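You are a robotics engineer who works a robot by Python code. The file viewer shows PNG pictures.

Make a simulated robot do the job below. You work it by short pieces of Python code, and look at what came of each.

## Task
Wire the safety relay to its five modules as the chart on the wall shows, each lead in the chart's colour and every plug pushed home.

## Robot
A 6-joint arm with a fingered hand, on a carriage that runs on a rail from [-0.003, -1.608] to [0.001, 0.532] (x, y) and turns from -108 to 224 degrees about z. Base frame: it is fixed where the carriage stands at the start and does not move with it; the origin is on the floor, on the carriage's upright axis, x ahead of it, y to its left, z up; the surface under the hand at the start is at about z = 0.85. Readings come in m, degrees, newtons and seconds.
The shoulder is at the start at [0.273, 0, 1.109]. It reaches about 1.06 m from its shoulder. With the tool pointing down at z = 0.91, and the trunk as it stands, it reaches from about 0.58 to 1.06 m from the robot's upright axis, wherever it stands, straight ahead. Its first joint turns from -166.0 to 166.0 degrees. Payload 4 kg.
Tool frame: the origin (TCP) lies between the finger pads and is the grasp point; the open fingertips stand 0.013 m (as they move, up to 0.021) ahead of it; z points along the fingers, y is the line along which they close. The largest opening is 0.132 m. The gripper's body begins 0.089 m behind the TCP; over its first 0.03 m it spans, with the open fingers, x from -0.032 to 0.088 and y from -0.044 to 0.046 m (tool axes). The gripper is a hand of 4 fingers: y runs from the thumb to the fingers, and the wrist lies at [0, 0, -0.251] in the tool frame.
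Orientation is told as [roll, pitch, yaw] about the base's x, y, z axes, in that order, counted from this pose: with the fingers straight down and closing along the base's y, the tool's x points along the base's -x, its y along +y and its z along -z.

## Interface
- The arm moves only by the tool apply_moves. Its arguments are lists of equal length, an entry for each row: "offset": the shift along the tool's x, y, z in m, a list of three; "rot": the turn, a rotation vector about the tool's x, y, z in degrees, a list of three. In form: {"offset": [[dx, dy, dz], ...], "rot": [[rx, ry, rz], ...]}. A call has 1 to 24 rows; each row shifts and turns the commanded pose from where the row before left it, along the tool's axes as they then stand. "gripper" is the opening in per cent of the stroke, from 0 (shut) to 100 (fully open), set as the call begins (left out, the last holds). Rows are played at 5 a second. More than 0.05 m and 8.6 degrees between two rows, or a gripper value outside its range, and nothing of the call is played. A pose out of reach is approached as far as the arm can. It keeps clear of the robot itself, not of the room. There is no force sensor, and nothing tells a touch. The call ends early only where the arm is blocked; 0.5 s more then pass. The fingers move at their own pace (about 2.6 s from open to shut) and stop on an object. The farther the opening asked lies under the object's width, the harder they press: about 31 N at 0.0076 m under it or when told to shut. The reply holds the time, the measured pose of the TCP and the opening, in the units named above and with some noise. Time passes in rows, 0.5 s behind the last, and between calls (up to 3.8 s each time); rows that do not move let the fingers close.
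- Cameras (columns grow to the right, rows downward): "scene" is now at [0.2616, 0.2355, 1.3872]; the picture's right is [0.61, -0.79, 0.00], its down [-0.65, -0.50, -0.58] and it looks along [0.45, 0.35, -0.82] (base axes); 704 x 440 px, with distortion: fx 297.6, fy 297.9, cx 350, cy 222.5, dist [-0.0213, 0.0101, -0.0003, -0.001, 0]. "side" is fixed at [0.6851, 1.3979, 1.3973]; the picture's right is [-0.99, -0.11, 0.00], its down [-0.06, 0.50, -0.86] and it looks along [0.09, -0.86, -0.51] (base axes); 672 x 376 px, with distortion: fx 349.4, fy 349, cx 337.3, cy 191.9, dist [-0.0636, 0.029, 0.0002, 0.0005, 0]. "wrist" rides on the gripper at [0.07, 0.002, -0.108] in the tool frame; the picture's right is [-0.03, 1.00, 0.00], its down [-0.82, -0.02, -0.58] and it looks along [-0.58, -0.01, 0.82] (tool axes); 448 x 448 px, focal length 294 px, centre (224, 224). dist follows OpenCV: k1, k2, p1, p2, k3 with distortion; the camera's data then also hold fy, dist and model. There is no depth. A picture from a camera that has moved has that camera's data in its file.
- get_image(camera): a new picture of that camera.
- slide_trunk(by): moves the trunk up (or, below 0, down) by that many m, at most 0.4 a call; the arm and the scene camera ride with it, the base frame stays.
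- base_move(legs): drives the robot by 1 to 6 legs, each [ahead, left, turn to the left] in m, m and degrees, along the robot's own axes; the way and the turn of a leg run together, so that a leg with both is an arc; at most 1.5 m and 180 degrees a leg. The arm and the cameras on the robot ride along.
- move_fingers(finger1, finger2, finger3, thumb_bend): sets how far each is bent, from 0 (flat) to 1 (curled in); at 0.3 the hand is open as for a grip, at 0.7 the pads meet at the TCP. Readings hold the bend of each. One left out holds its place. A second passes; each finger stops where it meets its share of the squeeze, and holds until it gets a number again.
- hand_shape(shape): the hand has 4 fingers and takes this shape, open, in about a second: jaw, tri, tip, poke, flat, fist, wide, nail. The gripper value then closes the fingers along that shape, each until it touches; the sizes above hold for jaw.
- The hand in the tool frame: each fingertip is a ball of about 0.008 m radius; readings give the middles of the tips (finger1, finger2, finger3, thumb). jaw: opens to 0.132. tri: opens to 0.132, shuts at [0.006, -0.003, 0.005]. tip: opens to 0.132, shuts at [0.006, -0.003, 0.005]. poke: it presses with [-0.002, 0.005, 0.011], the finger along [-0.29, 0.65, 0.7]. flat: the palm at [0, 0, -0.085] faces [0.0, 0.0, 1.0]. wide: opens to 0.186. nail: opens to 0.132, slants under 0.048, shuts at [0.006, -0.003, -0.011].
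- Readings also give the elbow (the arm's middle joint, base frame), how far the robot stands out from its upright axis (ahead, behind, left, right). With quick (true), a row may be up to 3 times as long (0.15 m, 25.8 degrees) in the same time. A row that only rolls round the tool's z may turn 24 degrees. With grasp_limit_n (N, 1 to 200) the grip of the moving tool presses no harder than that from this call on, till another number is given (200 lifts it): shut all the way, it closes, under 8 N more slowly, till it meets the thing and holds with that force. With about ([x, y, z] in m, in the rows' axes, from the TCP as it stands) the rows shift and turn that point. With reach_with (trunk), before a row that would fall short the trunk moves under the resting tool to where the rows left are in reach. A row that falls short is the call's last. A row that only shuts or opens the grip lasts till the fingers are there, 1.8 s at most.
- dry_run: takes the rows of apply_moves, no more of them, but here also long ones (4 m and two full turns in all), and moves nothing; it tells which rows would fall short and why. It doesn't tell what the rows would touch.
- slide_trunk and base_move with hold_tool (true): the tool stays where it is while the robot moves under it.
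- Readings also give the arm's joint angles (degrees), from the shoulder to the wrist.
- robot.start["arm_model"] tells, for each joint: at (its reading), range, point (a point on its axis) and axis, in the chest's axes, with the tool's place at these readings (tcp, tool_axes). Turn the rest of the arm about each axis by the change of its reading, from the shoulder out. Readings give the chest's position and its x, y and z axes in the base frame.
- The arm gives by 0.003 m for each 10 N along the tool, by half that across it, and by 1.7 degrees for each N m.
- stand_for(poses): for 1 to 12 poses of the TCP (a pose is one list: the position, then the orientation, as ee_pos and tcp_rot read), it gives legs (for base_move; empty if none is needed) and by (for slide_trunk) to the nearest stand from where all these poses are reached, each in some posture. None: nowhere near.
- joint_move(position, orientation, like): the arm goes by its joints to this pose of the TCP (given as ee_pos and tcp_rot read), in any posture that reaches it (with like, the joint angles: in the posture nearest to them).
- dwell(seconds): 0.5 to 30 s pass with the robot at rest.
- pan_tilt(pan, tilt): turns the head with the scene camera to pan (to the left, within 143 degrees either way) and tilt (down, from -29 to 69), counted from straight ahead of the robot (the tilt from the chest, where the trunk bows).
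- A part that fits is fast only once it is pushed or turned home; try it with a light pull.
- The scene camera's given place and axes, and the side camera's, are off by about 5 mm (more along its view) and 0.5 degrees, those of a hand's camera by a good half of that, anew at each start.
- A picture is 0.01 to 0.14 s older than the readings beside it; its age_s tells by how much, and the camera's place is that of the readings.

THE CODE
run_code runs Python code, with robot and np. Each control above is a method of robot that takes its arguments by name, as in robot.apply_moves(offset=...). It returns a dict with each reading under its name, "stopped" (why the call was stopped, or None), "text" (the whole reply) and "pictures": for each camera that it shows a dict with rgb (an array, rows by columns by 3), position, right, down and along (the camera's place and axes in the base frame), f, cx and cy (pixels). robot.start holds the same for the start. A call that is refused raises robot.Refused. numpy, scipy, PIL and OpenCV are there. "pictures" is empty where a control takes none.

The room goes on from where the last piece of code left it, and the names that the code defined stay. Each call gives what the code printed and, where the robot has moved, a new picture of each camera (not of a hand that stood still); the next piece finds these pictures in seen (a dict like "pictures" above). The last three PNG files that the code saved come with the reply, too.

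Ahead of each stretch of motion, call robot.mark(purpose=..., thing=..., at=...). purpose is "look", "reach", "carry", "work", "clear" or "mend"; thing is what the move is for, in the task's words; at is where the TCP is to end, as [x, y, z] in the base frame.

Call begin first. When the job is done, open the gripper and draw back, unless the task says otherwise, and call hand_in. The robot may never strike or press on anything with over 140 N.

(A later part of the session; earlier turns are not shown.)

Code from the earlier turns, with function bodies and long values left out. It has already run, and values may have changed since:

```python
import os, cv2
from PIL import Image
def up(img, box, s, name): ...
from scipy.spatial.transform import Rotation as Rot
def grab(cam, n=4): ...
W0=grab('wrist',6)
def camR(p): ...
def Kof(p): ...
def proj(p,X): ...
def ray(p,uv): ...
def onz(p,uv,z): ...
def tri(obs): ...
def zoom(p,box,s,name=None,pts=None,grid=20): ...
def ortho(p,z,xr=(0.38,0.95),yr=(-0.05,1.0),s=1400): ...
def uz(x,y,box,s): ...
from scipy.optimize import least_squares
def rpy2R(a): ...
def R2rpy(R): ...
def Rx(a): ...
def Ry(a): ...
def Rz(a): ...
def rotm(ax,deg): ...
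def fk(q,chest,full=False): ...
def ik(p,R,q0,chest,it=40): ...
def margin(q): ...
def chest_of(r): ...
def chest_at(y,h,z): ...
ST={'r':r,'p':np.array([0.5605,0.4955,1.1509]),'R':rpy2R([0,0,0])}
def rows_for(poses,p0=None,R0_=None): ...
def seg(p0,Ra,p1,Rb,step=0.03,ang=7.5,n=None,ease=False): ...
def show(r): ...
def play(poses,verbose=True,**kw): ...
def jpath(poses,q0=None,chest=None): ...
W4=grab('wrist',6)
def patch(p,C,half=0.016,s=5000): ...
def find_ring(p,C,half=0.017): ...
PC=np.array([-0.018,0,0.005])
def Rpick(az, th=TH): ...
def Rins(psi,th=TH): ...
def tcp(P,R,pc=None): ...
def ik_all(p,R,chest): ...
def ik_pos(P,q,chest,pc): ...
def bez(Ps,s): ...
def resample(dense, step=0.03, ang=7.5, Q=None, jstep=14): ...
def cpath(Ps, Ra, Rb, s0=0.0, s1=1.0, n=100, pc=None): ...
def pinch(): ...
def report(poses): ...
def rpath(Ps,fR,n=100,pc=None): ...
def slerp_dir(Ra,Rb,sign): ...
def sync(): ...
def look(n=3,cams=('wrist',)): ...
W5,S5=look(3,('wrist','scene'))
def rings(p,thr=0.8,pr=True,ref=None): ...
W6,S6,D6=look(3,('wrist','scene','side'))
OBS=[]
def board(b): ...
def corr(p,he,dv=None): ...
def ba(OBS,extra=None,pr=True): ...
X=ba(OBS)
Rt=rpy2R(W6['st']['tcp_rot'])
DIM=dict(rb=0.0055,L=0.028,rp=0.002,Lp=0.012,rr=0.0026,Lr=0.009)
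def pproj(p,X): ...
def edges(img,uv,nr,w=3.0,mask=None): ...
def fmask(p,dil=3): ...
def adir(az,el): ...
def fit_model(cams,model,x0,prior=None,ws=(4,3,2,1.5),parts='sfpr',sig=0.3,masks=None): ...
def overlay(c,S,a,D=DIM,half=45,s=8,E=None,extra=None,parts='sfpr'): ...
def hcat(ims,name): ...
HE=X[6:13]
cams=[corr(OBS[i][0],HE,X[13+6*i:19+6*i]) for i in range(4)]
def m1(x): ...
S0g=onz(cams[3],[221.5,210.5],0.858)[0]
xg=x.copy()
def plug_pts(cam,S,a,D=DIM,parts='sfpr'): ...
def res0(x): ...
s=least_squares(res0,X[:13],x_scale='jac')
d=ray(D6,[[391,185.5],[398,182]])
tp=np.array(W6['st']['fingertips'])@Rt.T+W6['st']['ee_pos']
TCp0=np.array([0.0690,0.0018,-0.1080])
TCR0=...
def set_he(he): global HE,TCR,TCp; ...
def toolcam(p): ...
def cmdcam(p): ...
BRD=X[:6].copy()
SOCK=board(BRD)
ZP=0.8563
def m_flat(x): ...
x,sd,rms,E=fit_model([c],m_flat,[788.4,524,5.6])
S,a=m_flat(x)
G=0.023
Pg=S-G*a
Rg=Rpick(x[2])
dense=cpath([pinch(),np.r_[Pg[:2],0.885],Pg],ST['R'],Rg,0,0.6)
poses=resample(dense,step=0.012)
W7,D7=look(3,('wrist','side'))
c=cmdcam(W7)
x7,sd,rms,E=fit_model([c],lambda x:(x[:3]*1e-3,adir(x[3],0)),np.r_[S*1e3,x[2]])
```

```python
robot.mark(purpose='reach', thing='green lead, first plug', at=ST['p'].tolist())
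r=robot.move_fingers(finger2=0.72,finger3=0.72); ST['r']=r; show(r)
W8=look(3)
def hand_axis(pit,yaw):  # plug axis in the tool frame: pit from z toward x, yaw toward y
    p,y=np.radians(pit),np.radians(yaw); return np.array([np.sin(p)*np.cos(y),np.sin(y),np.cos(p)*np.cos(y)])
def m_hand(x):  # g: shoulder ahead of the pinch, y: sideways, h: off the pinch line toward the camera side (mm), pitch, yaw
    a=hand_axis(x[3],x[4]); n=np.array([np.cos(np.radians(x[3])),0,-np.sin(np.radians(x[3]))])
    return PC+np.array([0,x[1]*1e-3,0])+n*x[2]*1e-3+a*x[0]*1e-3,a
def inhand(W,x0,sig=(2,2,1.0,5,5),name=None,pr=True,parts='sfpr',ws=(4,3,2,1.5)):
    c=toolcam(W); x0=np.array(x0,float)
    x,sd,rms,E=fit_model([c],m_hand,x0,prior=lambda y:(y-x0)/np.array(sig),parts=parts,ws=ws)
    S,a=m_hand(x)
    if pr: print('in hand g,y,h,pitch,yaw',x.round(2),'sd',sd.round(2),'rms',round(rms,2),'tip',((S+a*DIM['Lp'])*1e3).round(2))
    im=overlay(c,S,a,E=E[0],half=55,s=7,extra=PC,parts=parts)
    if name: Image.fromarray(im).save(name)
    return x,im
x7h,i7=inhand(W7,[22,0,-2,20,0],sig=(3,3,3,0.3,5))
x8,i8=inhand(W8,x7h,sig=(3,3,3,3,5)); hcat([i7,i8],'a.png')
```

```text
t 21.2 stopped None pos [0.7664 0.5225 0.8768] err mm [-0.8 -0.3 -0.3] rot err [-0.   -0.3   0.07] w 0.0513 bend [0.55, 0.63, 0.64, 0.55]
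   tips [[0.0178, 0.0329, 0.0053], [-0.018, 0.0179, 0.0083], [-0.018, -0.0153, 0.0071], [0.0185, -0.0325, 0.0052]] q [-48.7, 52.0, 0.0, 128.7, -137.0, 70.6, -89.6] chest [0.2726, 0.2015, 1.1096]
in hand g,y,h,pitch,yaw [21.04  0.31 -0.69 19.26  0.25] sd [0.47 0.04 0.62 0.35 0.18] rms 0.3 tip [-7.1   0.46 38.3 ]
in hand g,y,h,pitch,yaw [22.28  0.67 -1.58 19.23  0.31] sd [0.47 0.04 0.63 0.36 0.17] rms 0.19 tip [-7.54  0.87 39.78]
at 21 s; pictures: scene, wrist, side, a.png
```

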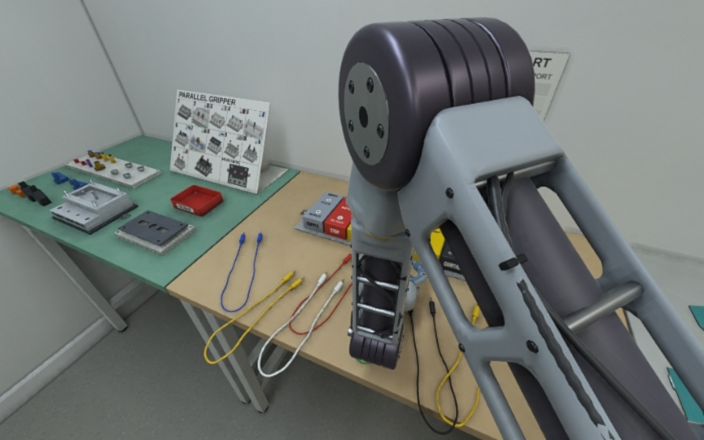

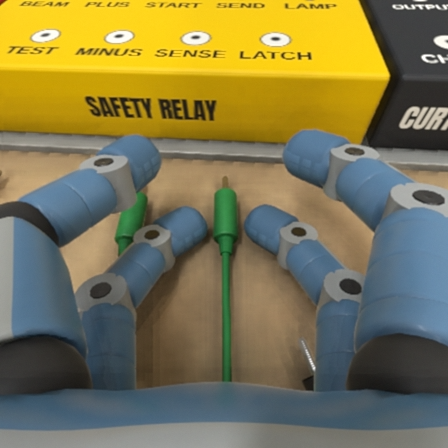

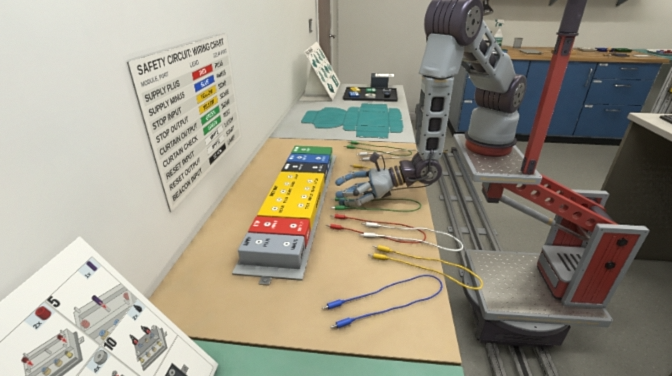

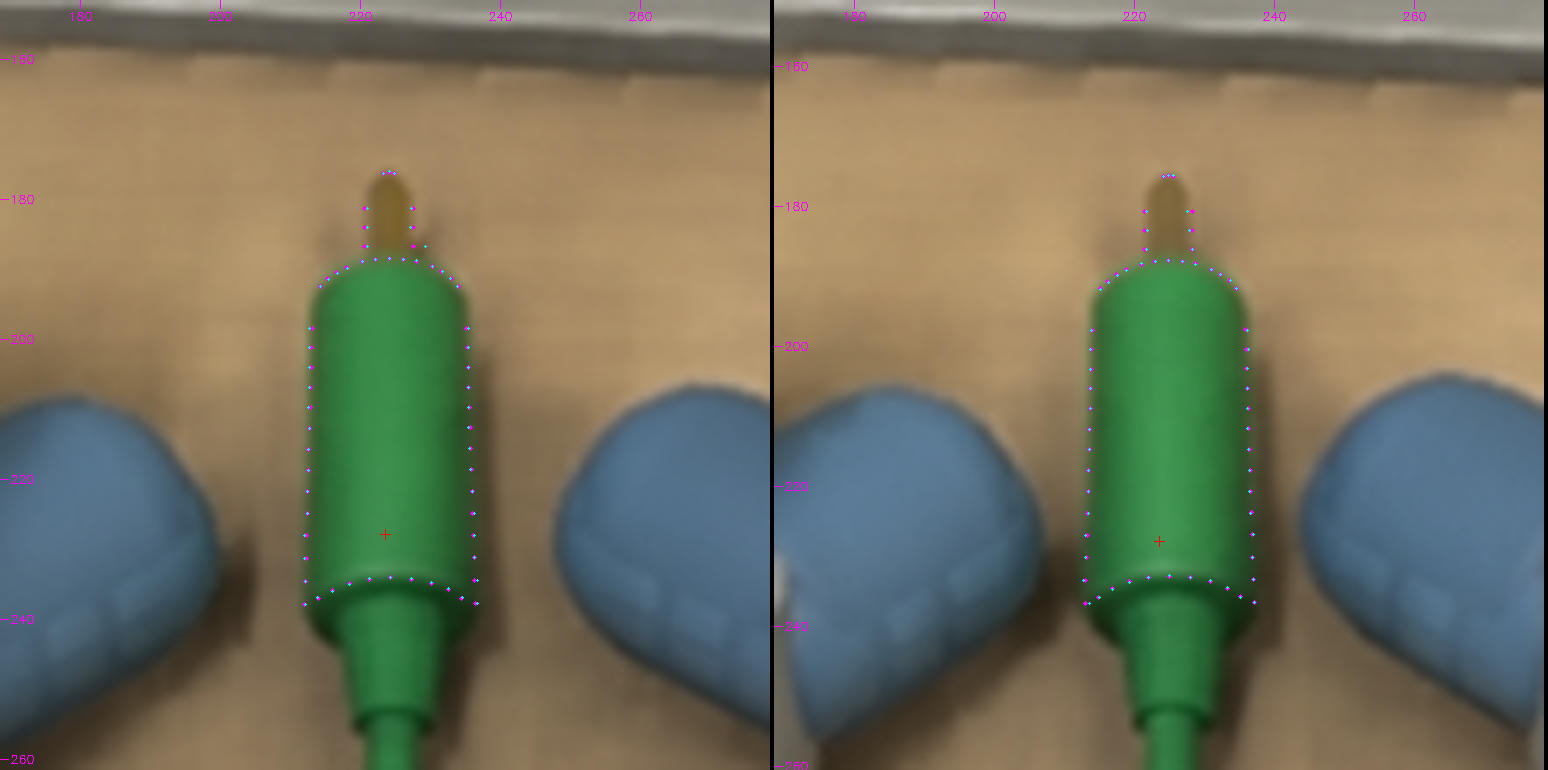

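```python
robot.mark(purpose='mend', thing='green lead, first plug', at=(ST['p']+[0,0,0.0015]).tolist())
r=play([(ST['p']+[0,0,0.0015],ST['R'])])
W9=look(2)
if r['fingertips'][1][1]-r['fingertips'][2][1]>0.029 or True:
    r=robot.move_fingers(finger2=0.72,finger3=0.72); ST['r']=r; show(r)
W10=look(3)
x9,i9=inhand(W9,x8,sig=(3,3,3,3,5))
x10,i10=inhand(W10,x9,sig=(3,3,3,3,5)); hcat([i9,i10],'a.png')
```

```text
t 22.0 stopped None pos [0.7659 0.5224 0.8772] err mm [-1.3 -0.4 -1.4] rot err [-0.05 -0.21 -0.02] w 0.0513 bend [0.55, 0.61, 0.64, 0.55]
   tips [[0.0178, 0.0329, 0.0053], [-0.0185, 0.0212, 0.0078], [-0.0185, -0.0161, 0.0088], [0.0185, -0.0325, 0.0052]] q [-48.8, 51.8, 0.0, 128.8, -136.9, 70.5, -89.6] chest [0.2728, 0.2015, 1.1095]
t 23.1 stopped None pos [0.7661 0.5224 0.8771] err mm [-1.1 -0.4 -1.5] rot err [-0.08 -0.21 -0.01] w 0.0513 bend [0.55, 0.72, 0.63, 0.55]
   tips [[0.0178, 0.0329, 0.0053], [-0.0186, 0.0038, 0.003], [-0.0184, -0.0167, 0.0088], [0.0185, -0.0325, 0.0052]] q [-48.8, 51.8, 0.0, 128.8, -136.9, 70.5, -89.6] chest [0.2728, 0.2015, 1.1096]
in hand g,y,h,pitch,yaw [22.52  0.74 -1.55 18.95  0.21] sd [0.5  0.04 0.66 0.37 0.17] rms 0.24 tip [-7.61  0.87 40.05]
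in hand g,y,h,pitch,yaw [17.82 -0.08  0.47 24.51 -1.65] sd [1.38 0.12 2.21 2.38 0.47] rms 0.86 tip [-4.38 -0.99 33.74]
at 23 s; pictures: scene, wrist, side, a.png
```

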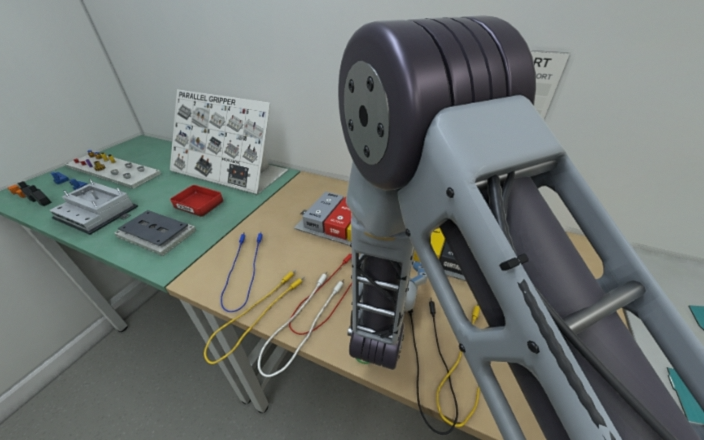

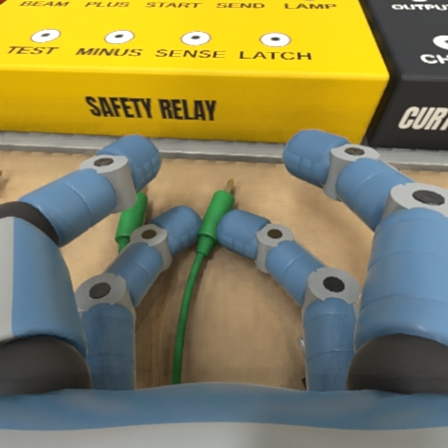

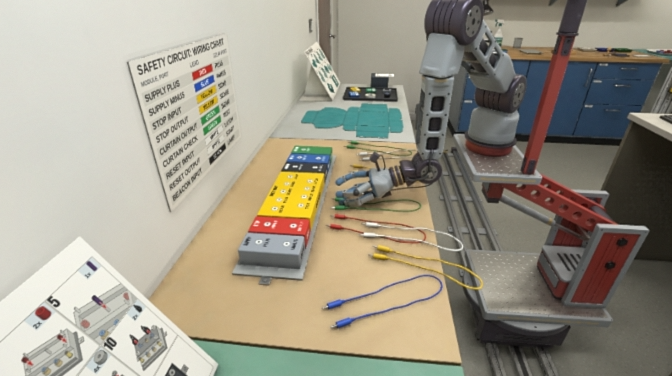

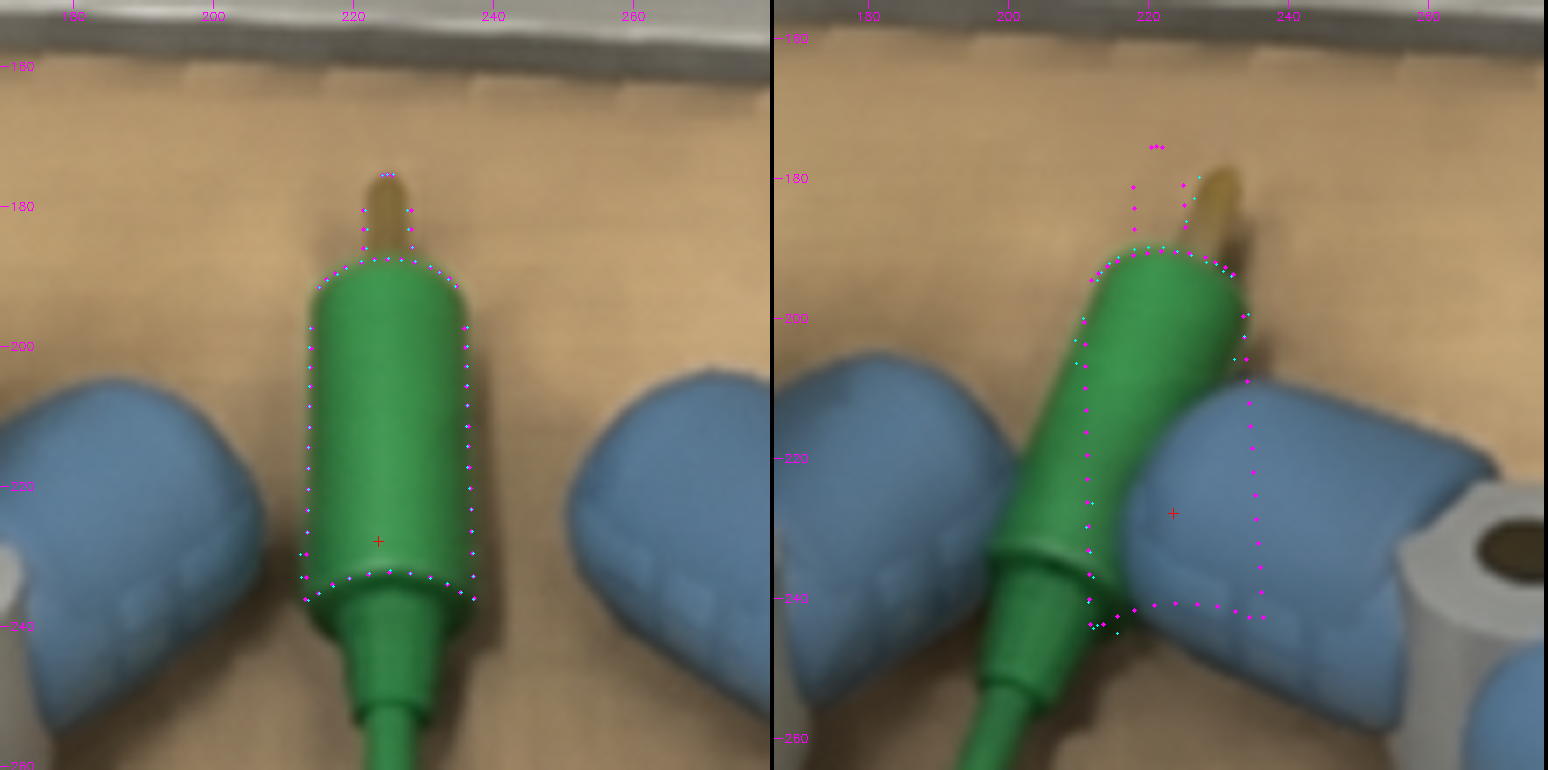

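```python
robot.mark(purpose='mend', thing='green lead, first plug', at=(ST['p']+[0,0,0.0025]).tolist())
r=robot.move_fingers(finger2=0.62,finger3=0.62); ST['r']=r; show(r)
W11=look(2)
r=play([(ST['p']+[0,0,0.0025],ST['R'])])
W12,D12=look(3,('wrist','side'))
for W in (W7,W8,W9,W10,W11,W12):
    c=cmdcam(W); o=rings(c,pr=False,thr=0.8)
    print(W['id'],{k:np.round(v['uv'],1).tolist() for k,v in o.items()}, W['st']['ee_pos'],W['st']['tcp_rot'])
hcat([zoom(W11,(150,150,300,300),5),zoom(W12,(150,150,300,300),5)],'a.png')
```

```text
t 24.1 stopped None pos [0.7661 0.5225 0.8772] err mm [-1.1 -0.3 -1.4] rot err [-0.05 -0.21 -0.02] w 0.0513 bend [0.55, 0.62, 0.63, 0.55]
   tips [[0.0178, 0.0329, 0.0053], [-0.0176, 0.0211, 0.0042], [-0.0184, -0.0167, 0.0088], [0.0185, -0.0325, 0.0052]] q [-48.8, 51.8, 0.0, 128.8, -136.9, 70.5, -89.6] chest [0.2728, 0.2015, 1.1096]
t 24.8 stopped None pos [0.766  0.5233 0.8797] err mm [-1.2  0.5 -1.4] rot err [-0.09 -0.11 -0.01] w 0.0513 bend [0.55, 0.62, 0.63, 0.55]
   tips [[0.0178, 0.0329, 0.0053], [-0.0176, 0.0211, 0.0042], [-0.018, -0.0184, 0.007], [0.0185, -0.0325, 0.0052]] q [-48.8, 51.5, 0.0, 128.9, -136.8, 70.3, -89.8] chest [0.2728, 0.2015, 1.1096]
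19 {'MINUS': [116.6, 34.5], 'SENSE': [193.8, 35.8], 'LATCH': [274.2, 37.3]} [0.7663, 0.5225, 0.8771] [0.1, 70.3, -174.2]
21 {'MINUS': [118.5, 35.6], 'SENSE': [195.2, 36.9], 'LATCH': [275.1, 38.4]} [0.7664, 0.5225, 0.8768] [0.1, 70.3, -174.1]
22 {'TEST': [45.3, 34.7], 'MINUS': [118.7, 35.8], 'SENSE': [195.1, 37.1], 'LATCH': [274.7, 38.6]} [0.7659, 0.5224, 0.8772] [0.2, 70.2, -174.1]
23 {'TEST': [45.0, 34.5], 'MINUS': [118.6, 35.7], 'SENSE': [195.2, 37.0], 'LATCH': [274.9, 38.5]} [0.7661, 0.5224, 0.8771] [0.3, 70.2, -174.0]
24 {'TEST': [45.3, 34.7], 'MINUS': [118.8, 35.8], 'SENSE': [195.3, 37.1], 'LATCH': [275.0, 38.6]} [0.7661, 0.5225, 0.8772] [0.2, 70.2, -174.1]
25 {'TEST': [46.8, 38.3], 'MINUS': [119.7, 39.5], 'SENSE': [195.5, 40.8], 'LATCH': [274.4, 42.5]} [0.766, 0.5233, 0.8797] [0.3, 70.1, -174.0]
at 25 s; pictures: scene, wrist, side, a.png
```

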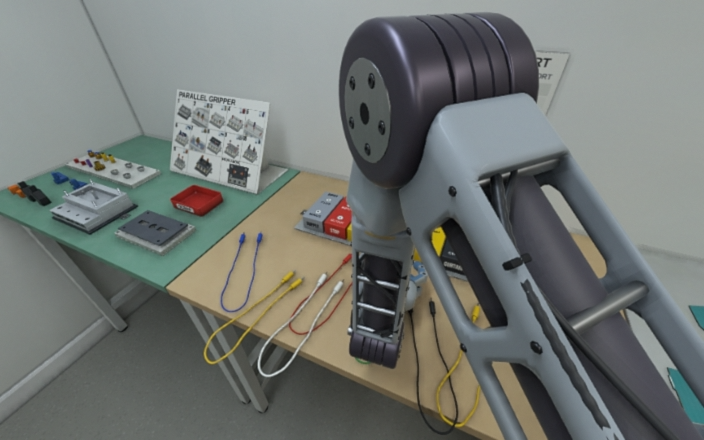

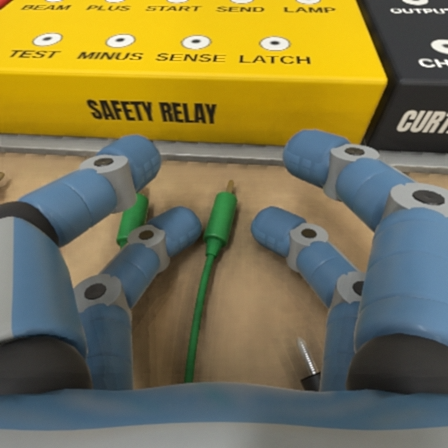

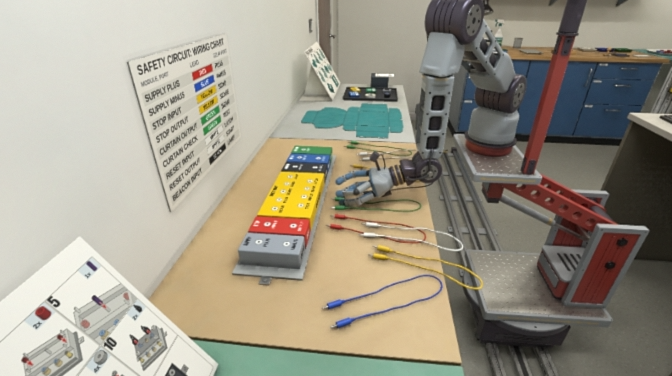

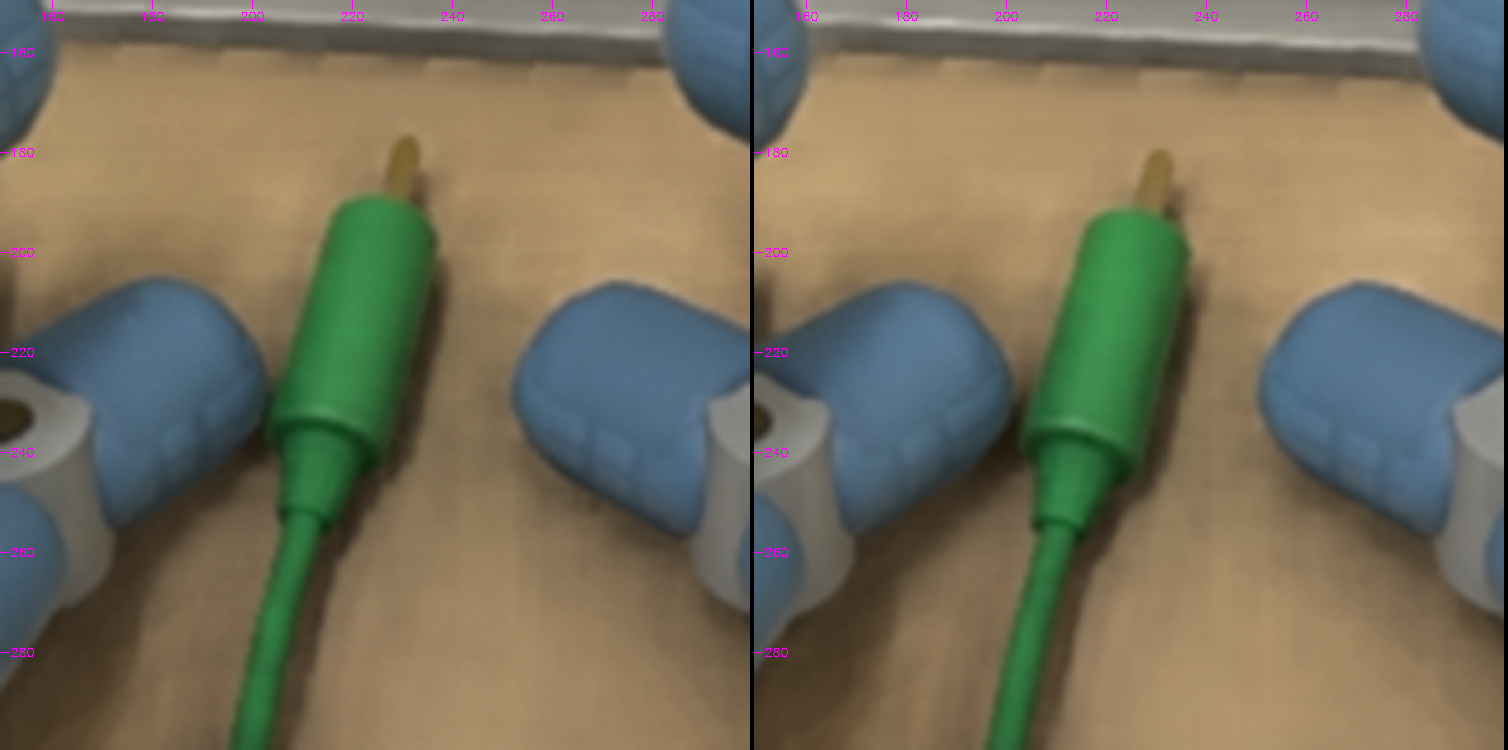

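```python
def fit_flat(W,uv,az,pr=True,cam=None):
    c=cam or cmdcam(W); Sg=onz(c,uv,ZP)[0]
    x,sd,rms,E=fit_model([c],m_flat,np.r_[Sg[:2]*1e3,az],ws=(5,4,3,2,1.5)); S,a=m_flat(x)
    x3,sd3,rms3,E3=fit_model([c],lambda x:(x[:3]*1e-3,adir(x[3],0)),np.r_[S*1e3,x[2]],ws=(2,1.5))
    if pr: print('flat',x.round(2),'rms',round(rms,2),'| free z',x3.round(2),round(rms3,2))
    return S,x[2],overlay(c,S,a,E=E[0],half=50,s=7)
ST['p']=ST['p']+np.array([-0.001,0,-0.0013]); W12['cmd']=(ST['p'].copy(),ST['R'].copy())
S,az,im=fit_flat(W12,(225,196),-9); Image.fromarray(im).save('a.png')
print('pinch now',pinch())
Pg=S-0.0245*adir(az,0); Pg[2]=pinch()[2]-0.0005
poses=resample(cpath([pinch(),Pg],ST['R'],Rpick(az)),step=0.012,ang=6); report(poses)
robot.mark(purpose='mend', thing='green lead, first plug', at=poses[-1][0].tolist())
r=play(poses)
r=robot.move_fingers(finger2=0.63,finger3=0.63); ST['r']=r; show(r)
W13=look(3); x13,i13=inhand(W13,[24,0,-3,20,0],sig=(3,3,3,0.3,5),name='b.png')
```

```text
flat [787.21 523.43  -7.12] rms 0.44 | free z [787.13 523.45 856.39  -7.06] 0.43
pinch now [0.7647 0.5227 0.8612]
4 rows; max ik err 1e-05 min margin 19.2 min|j6| 67.4 max dq [2. 0. 0. 3. 8. 1. 2.] q end [ -54.   53.    0.  122. -117.   67.  -95.]
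  wrist x 0.529 0.53 z min 0.965 j1 min -54.0
t 26.0 stopped None pos [0.766  0.5258 0.8804] err mm [ 1.7 -0.5  1.1] rot err [-0.05 -0.1   0.13] w 0.0513 bend [0.55, 0.62, 0.62, 0.55]
   tips [[0.0178, 0.0329, 0.0053], [-0.0188, 0.0219, 0.005], [-0.0177, -0.0215, 0.006], [0.0185, -0.0325, 0.0052]] q [-53.7, 52.4, 0.0, 121.9, -117.1, 67.4, -95.4] chest [0.2728, 0.2015, 1.1096]
t 27.0 stopped None pos [0.7661 0.5255 0.8803] err mm [ 1.8 -0.8  1. ] rot err [-0.05 -0.1   0.13] w 0.0513 bend [0.55, 0.63, 0.63, 0.55]
   tips [[0.0178, 0.0329, 0.0053], [-0.0178, 0.02, 0.0041], [-0.0179, -0.0196, 0.0047], [0.0185, -0.0325, 0.0052]] q [-53.7, 52.4, 0.0, 122.0, -117.2, 67.4, -95.4] chest [0.2728, 0.2015, 1.1096]
in hand g,y,h,pitch,yaw [23.08 -0.09 -4.27 19.36  0.08] sd [0.48 0.05 0.68 0.39 0.19] rms 0.27 tip [-9.74 -0.04 41.4 ]
at 27 s; pictures: scene, wrist, side, a.png, b.png
```

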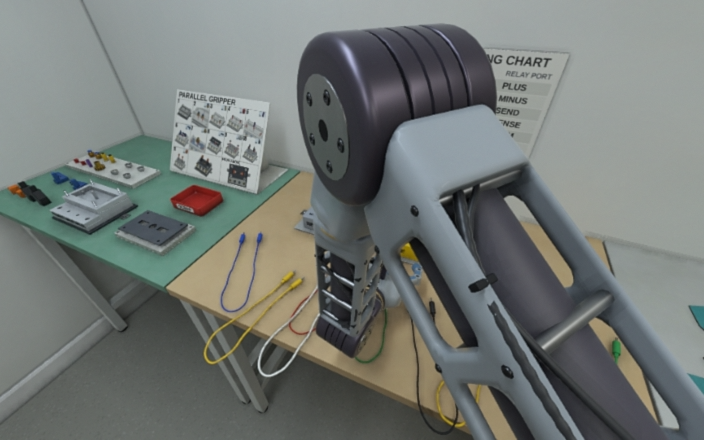

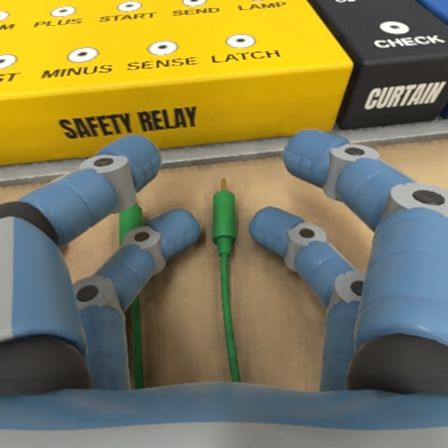

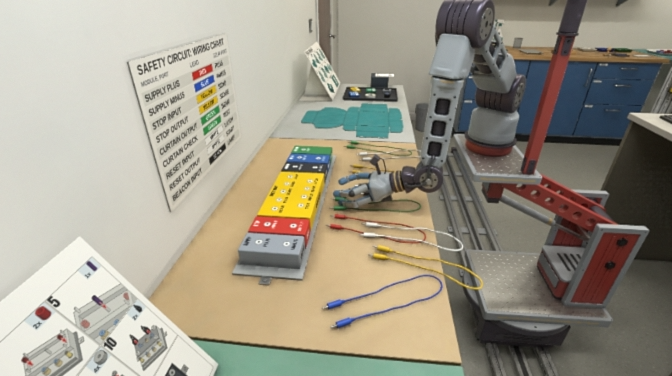

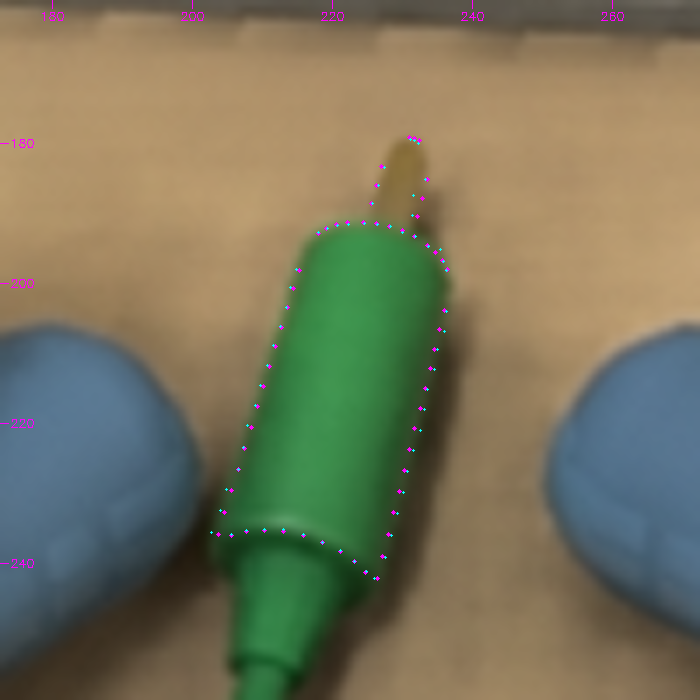

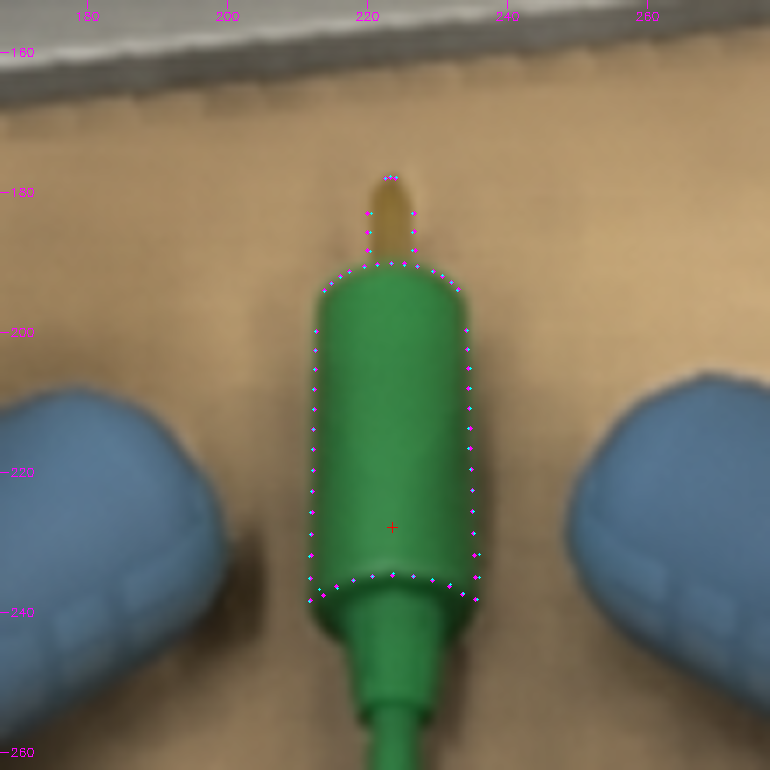

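```python
def locate(W,thr=0.8,pr=True,rs=0.1,ps=0.002,only=None):
    # refine the wrist camera's pose against the socket board
    c=cmdcam(W); o=rings(c,pr=False,thr=thr)
    o={k:v for k,v in o.items() if np.linalg.norm((v['X']-SOCK[k])[:2])<0.005 and np.linalg.norm(v['dring'])<1.5 and (only is None or k in only)}
    P,R=W['cmd']
    def cam(d):
        q=dict(c); dR=Rot.from_rotvec(np.radians(d[3:])).as_matrix(); q['position']=P+d[:3]*1e-3+dR@(c['position']-P); q['R']=dR@c['R']; return q
    if not o: return c,np.zeros(6),o
    s=least_squares(lambda d:np.r_[(pproj(cam(d),np.array([SOCK[k] for k in o]))-np.array([v['uv'] for v in o.values()])).ravel()/0.15,d[:3]*1e-3/ps,d[3:]/rs],np.zeros(6),loss='soft_l1')
    if pr: print('view',W['id'],list(o),'shift',s.x.round(2),'rms',round(0.15*np.sqrt(np.mean(s.fun[:-6]**2)),2),'pinch',P+s.x[:3]*1e-3+R@PC)
    return cam(s.x),s.x,o
for W in (W6,W7,W8,W9,W10,W11,W12,W13): locate(W,rs=0.15)
```

```text
view 16 ['BEAM', 'PLUS', 'START', 'SEND', 'LAMP', 'TEST', 'MINUS', 'SENSE', 'LATCH', 'cur_out', 'cur_check'] shift [-0.61 -0.93  0.93 -0.08 -0.03  0.07] rms 0.04 pinch [0.7444 0.5191 0.9009]
view 19 ['MINUS', 'SENSE', 'LATCH'] shift [ 0.33 -0.4   0.95 -0.11 -0.01  0.05] rms 0.05 pinch [0.7661 0.5223 0.8595]
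view 21 ['MINUS', 'SENSE', 'LATCH'] shift [-0.49  0.19  1.82 -0.1  -0.01  0.05] rms 0.05 pinch [0.7652 0.5229 0.8603]
view 22 ['TEST', 'MINUS', 'SENSE', 'LATCH'] shift [-1.04  0.04  0.66 -0.05 -0.01  0.06] rms 0.06 pinch [0.7647 0.5227 0.8607]
view 23 ['TEST', 'MINUS', 'SENSE', 'LATCH'] shift [-0.79  0.08  0.52 -0.09 -0.01  0.06] rms 0.06 pinch [0.7649 0.5228 0.8605]
view 24 ['TEST', 'MINUS', 'SENSE', 'LATCH'] shift [-0.86  0.17  0.58 -0.06 -0.01  0.06] rms 0.06 pinch [0.7649 0.5229 0.8606]
view 25 ['TEST', 'MINUS', 'SENSE', 'LATCH'] shift [ 0.13  0.1   1.39 -0.09 -0.01  0.04] rms 0.06 pinch [0.7649 0.5228 0.8626]
at 27 s; pictures: none, as the robot has not moved
```

```python
ST['p']=ST['p']+np.array([0.001,0,0.0013]); W13['cmd']=(ST['p'].copy(),ST['R'].copy())
o=rings(cmdcam(W13),thr=0.6)
c,d,o=locate(W13,rs=0.15)
dz=0.8607-(pinch()[2]+d[2]*1e-3); print(dz)
dz=float(np.clip(dz,-0.002,0))
robot.mark(purpose='reach', thing='green lead, first plug', at=(ST['p']+[0,0,dz]).tolist())
r=play([(ST['p']+[0,0,dz],ST['R'])])
r=robot.move_fingers(finger2=0.72,finger3=0.72); ST['r']=r; show(r)
W14=look(3); locate(W14,rs=0.15); x14,i14=inhand(W14,[23,0,-3,20,0],sig=(3,3,3,3,5),name='b.png')
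```

```text
MINUS [0.8638 0.5913 0.9022] d mm [-2.28 -1.2 ] 0.97 [0.72 0.2 ]
SENSE [0.8635 0.547  0.9022] d mm [-2.49 -0.49] 0.97 [0.71 0.11]
LATCH [0.863  0.5028 0.9022] d mm [-2.93  0.3 ] 0.97 [ 0.47 -0.1 ]
cur_check [0.8623 0.4122 0.9022] d mm [-3.45  2.11] 0.98 [ 0.55 -0.29]
view 27 ['MINUS', 'SENSE', 'LATCH', 'cur_check'] shift [-0.35 -0.01  1.32 -0.1  -0.01  0.14] rms 0.04 pinch [0.7635 0.5265 0.8633]
-0.00261601920462895
t 27.5 stopped None pos [0.7653 0.5246 0.8782] err mm [-0.  -1.7 -0.4] rot err [-0.05 -0.1   0.13] w 0.0513 bend [0.55, 0.63, 0.63, 0.55]
   tips [[0.0178, 0.0329, 0.0053], [-0.0178, 0.02, 0.0041], [-0.0179, -0.0196, 0.0047], [0.0185, -0.0325, 0.0052]] q [-53.7, 52.7, 0.0, 121.9, -117.3, 67.5, -95.2] chest [0.2728, 0.2015, 1.1095]
t 28.5 stopped None pos [0.7641 0.5271 0.8792] err mm [-1.2  0.8  0.6] rot err [-0.05 -0.1   0.13] w 0.0513 bend [0.55, 0.68, 0.68, 0.55]
   tips [[0.0178, 0.0329, 0.0053], [-0.018, 0.0108, 0.0059], [-0.0182, -0.0111, 0.0067], [0.0185, -0.0325, 0.0052]] q [-53.7, 52.6, 0.0, 121.9, -117.2, 67.5, -95.2] chest [0.2727, 0.2015, 1.1096]
view 28 ['MINUS', 'SENSE', 'LATCH'] shift [-0.84  0.26  2.14 -0.12 -0.02  0.06] rms 0.05 pinch [0.7631 0.5267 0.8621]
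in hand g,y,h,pitch,yaw [24.24  0.04 -2.45 18.91 -0.51] sd [0.71 0.14 0.94 0.49 0.36] rms 0.25 tip [-7.92 -0.3  41.97]
at 29 s; pictures: scene, wrist, side, b.png
```

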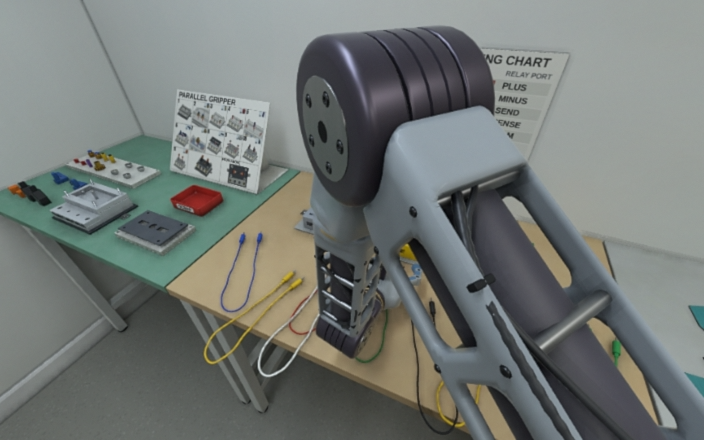

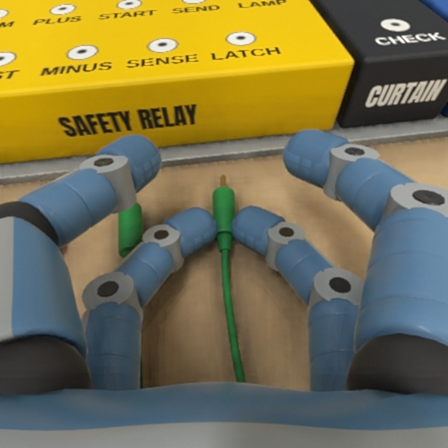

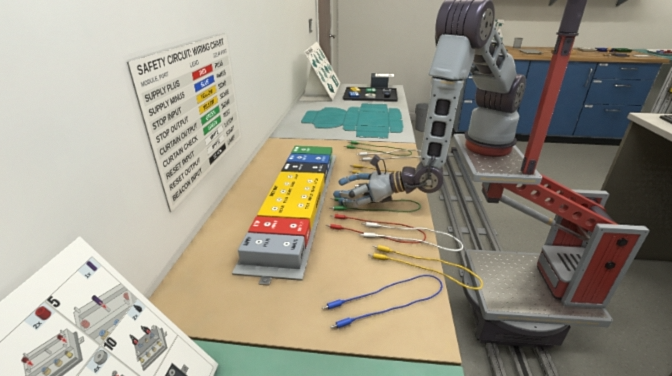

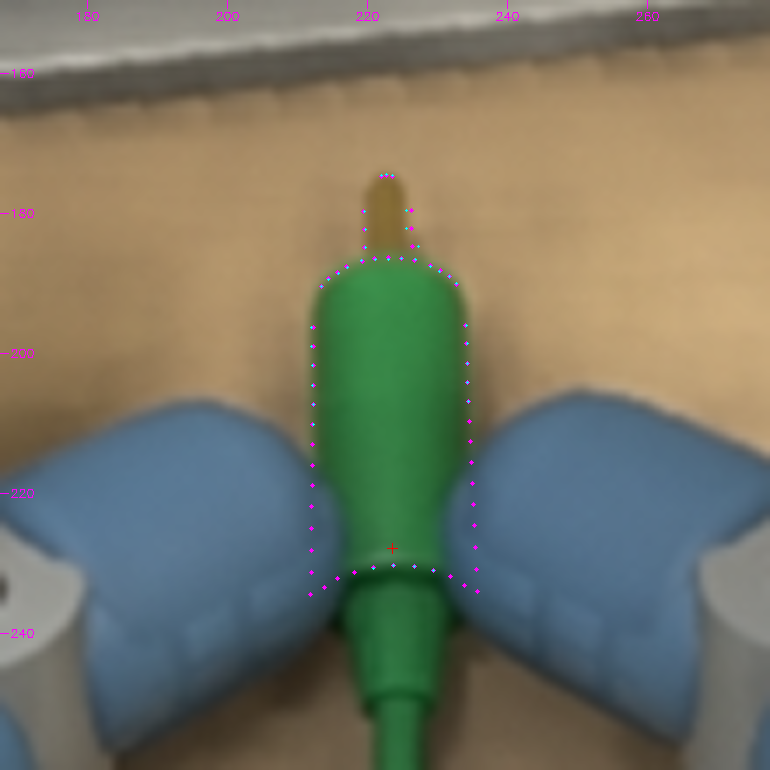

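```python
P1=pinch()+[0.0,0,0.04]
poses=resample(cpath([pinch(),P1],ST['R'],ST['R']),step=0.012)
robot.mark(purpose='carry', thing='green lead, first plug', at=poses[-1][0].tolist())
r=play(poses)
W15,D15=look(3,('wrist','side')); locate(W15,rs=0.15); x15,i15=inhand(W15,x14,sig=(3,3,3,8,5),name='b.png')
zoom(D15,(320,130,450,230),9,'a.png')
```

```text
t 29.9 stopped None pos [0.7654 0.5256 0.9176] err mm [ 0.1 -0.7 -1. ] rot err [-0.05 -0.1   0.13] w 0.0514 bend [0.55, 0.71, 0.71, 0.55]
   tips [[0.0178, 0.0329, 0.0053], [-0.0181, 0.006, 0.0048], [-0.0178, -0.0057, 0.0054], [0.0185, -0.0325, 0.0052]] q [-53.6, 47.1, 0.0, 123.8, -115.9, 65.9, -98.6] chest [0.2728, 0.2015, 1.1096]
view 29 ['PLUS', 'START', 'SEND', 'LAMP', 'TEST', 'MINUS', 'SENSE', 'LATCH', 'cur_out', 'cur_check'] shift [-0.43 -0.92  0.26 -0.07 -0.01  0.14] rms 0.04 pinch [0.7635 0.5255 0.9003]
in hand g,y,h,pitch,yaw [21.36  0.9  -2.41 63.03 -2.97] sd [0.1  0.24 3.   2.37 0.71] rms 0.41 tip [12.38 -0.93 23.17]
at 30 s; pictures: scene, wrist, side, b.png, a.png
```

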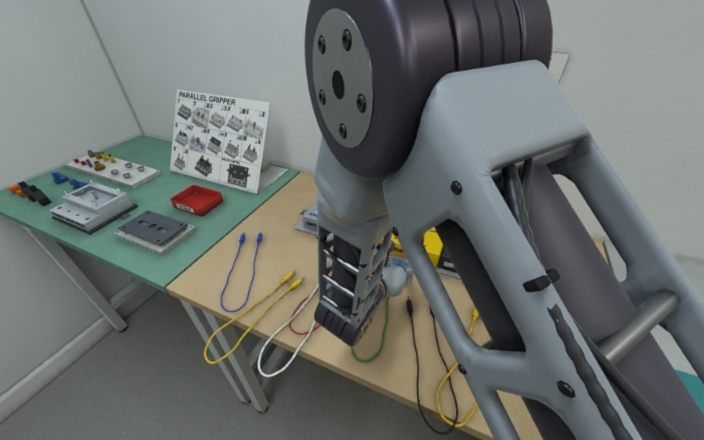

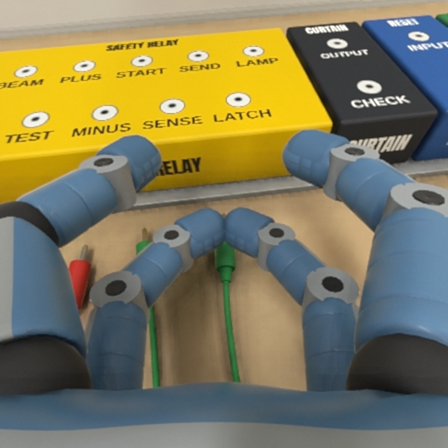

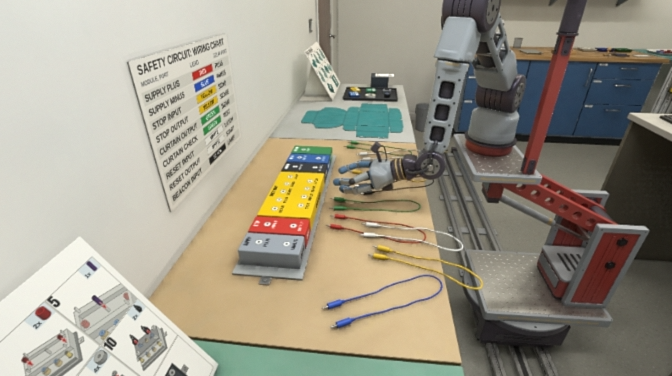

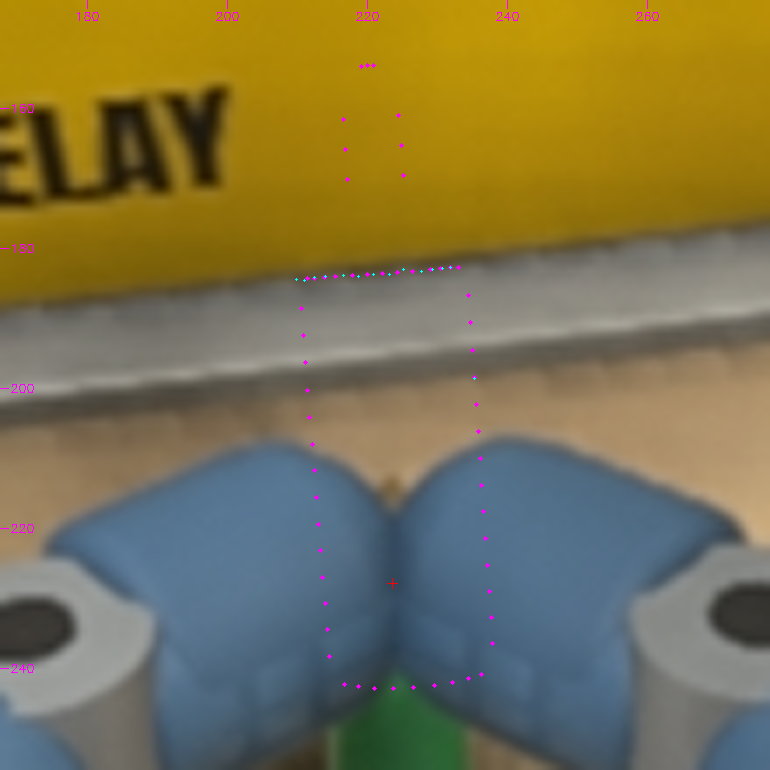

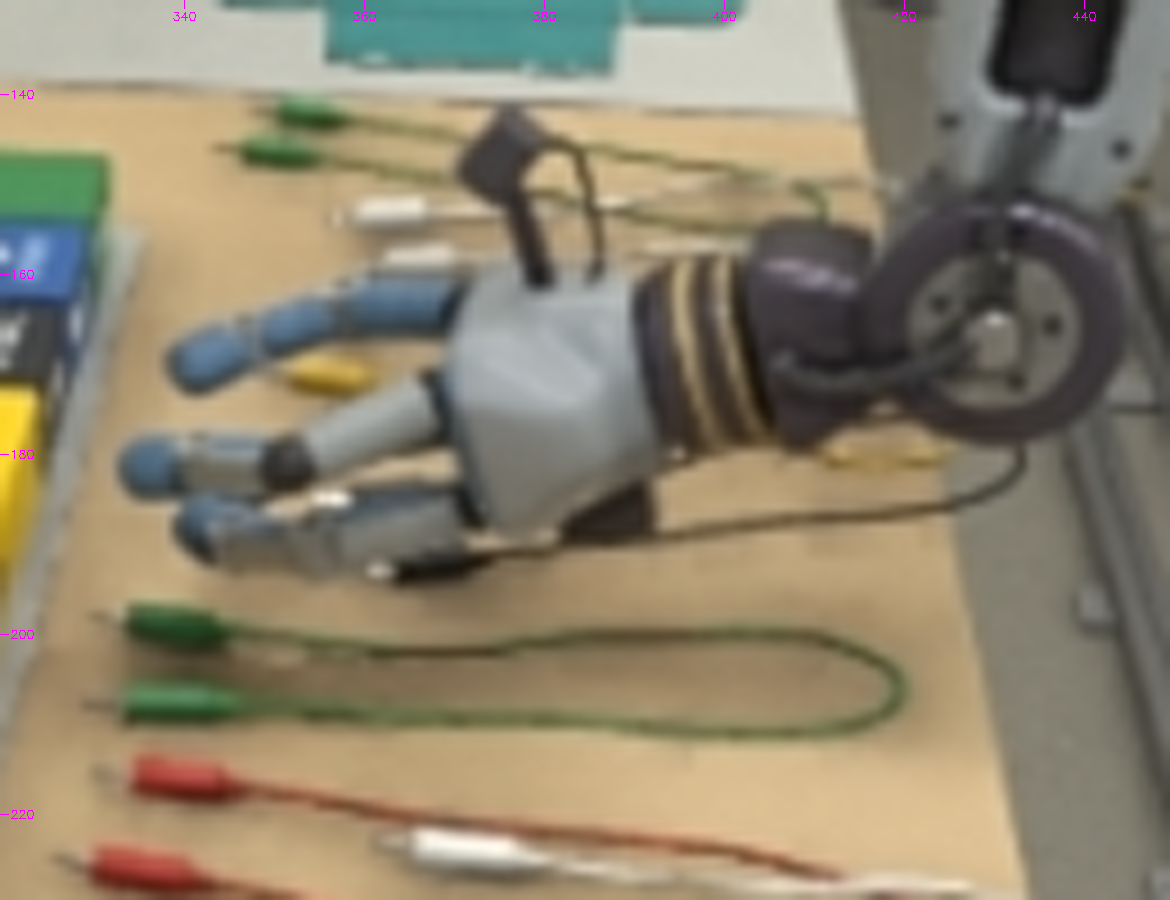

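```python
robot.mark(purpose='mend', thing='green lead, first plug', at=[0.75,0.525,0.89])
r=robot.hand_shape(shape='nail'); ST['r']=r; show(r)
W16=look(3); c,d,o=locate(W16,rs=0.15)
S,az,im=fit_flat(W16,(224,226),-7); Image.fromarray(im).save('a.png')
```

```text
t 30.8 stopped None pos [0.7654 0.5257 0.9175] err mm [ 0.1 -0.6 -1.1] rot err [-0.05 -0.1   0.13] w 0.1237 bend [0.3, 0.31, 0.31, 0.32]
   tips [[0.0179, 0.0727, 0.0047], [-0.018, 0.0722, 0.006], [-0.0181, -0.0717, 0.0058], [0.0176, -0.074, 0.0046]] q [-53.6, 47.2, 0.0, 123.8, -115.9, 65.9, -98.6] chest [0.2728, 0.2015, 1.1096]
view 31 ['PLUS', 'START', 'SEND', 'LAMP', 'TEST', 'MINUS', 'SENSE', 'LATCH', 'cur_out', 'cur_check'] shift [-0.38 -0.8   0.05 -0.08 -0.03  0.14] rms 0.05 pinch [0.7635 0.5257 0.9   ]
flat [791.18 523.67  -6.08] rms 0.33 | free z [790.19 523.77 857.94  -5.98] 0.3
at 31 s; pictures: scene, wrist, side, a.png
```

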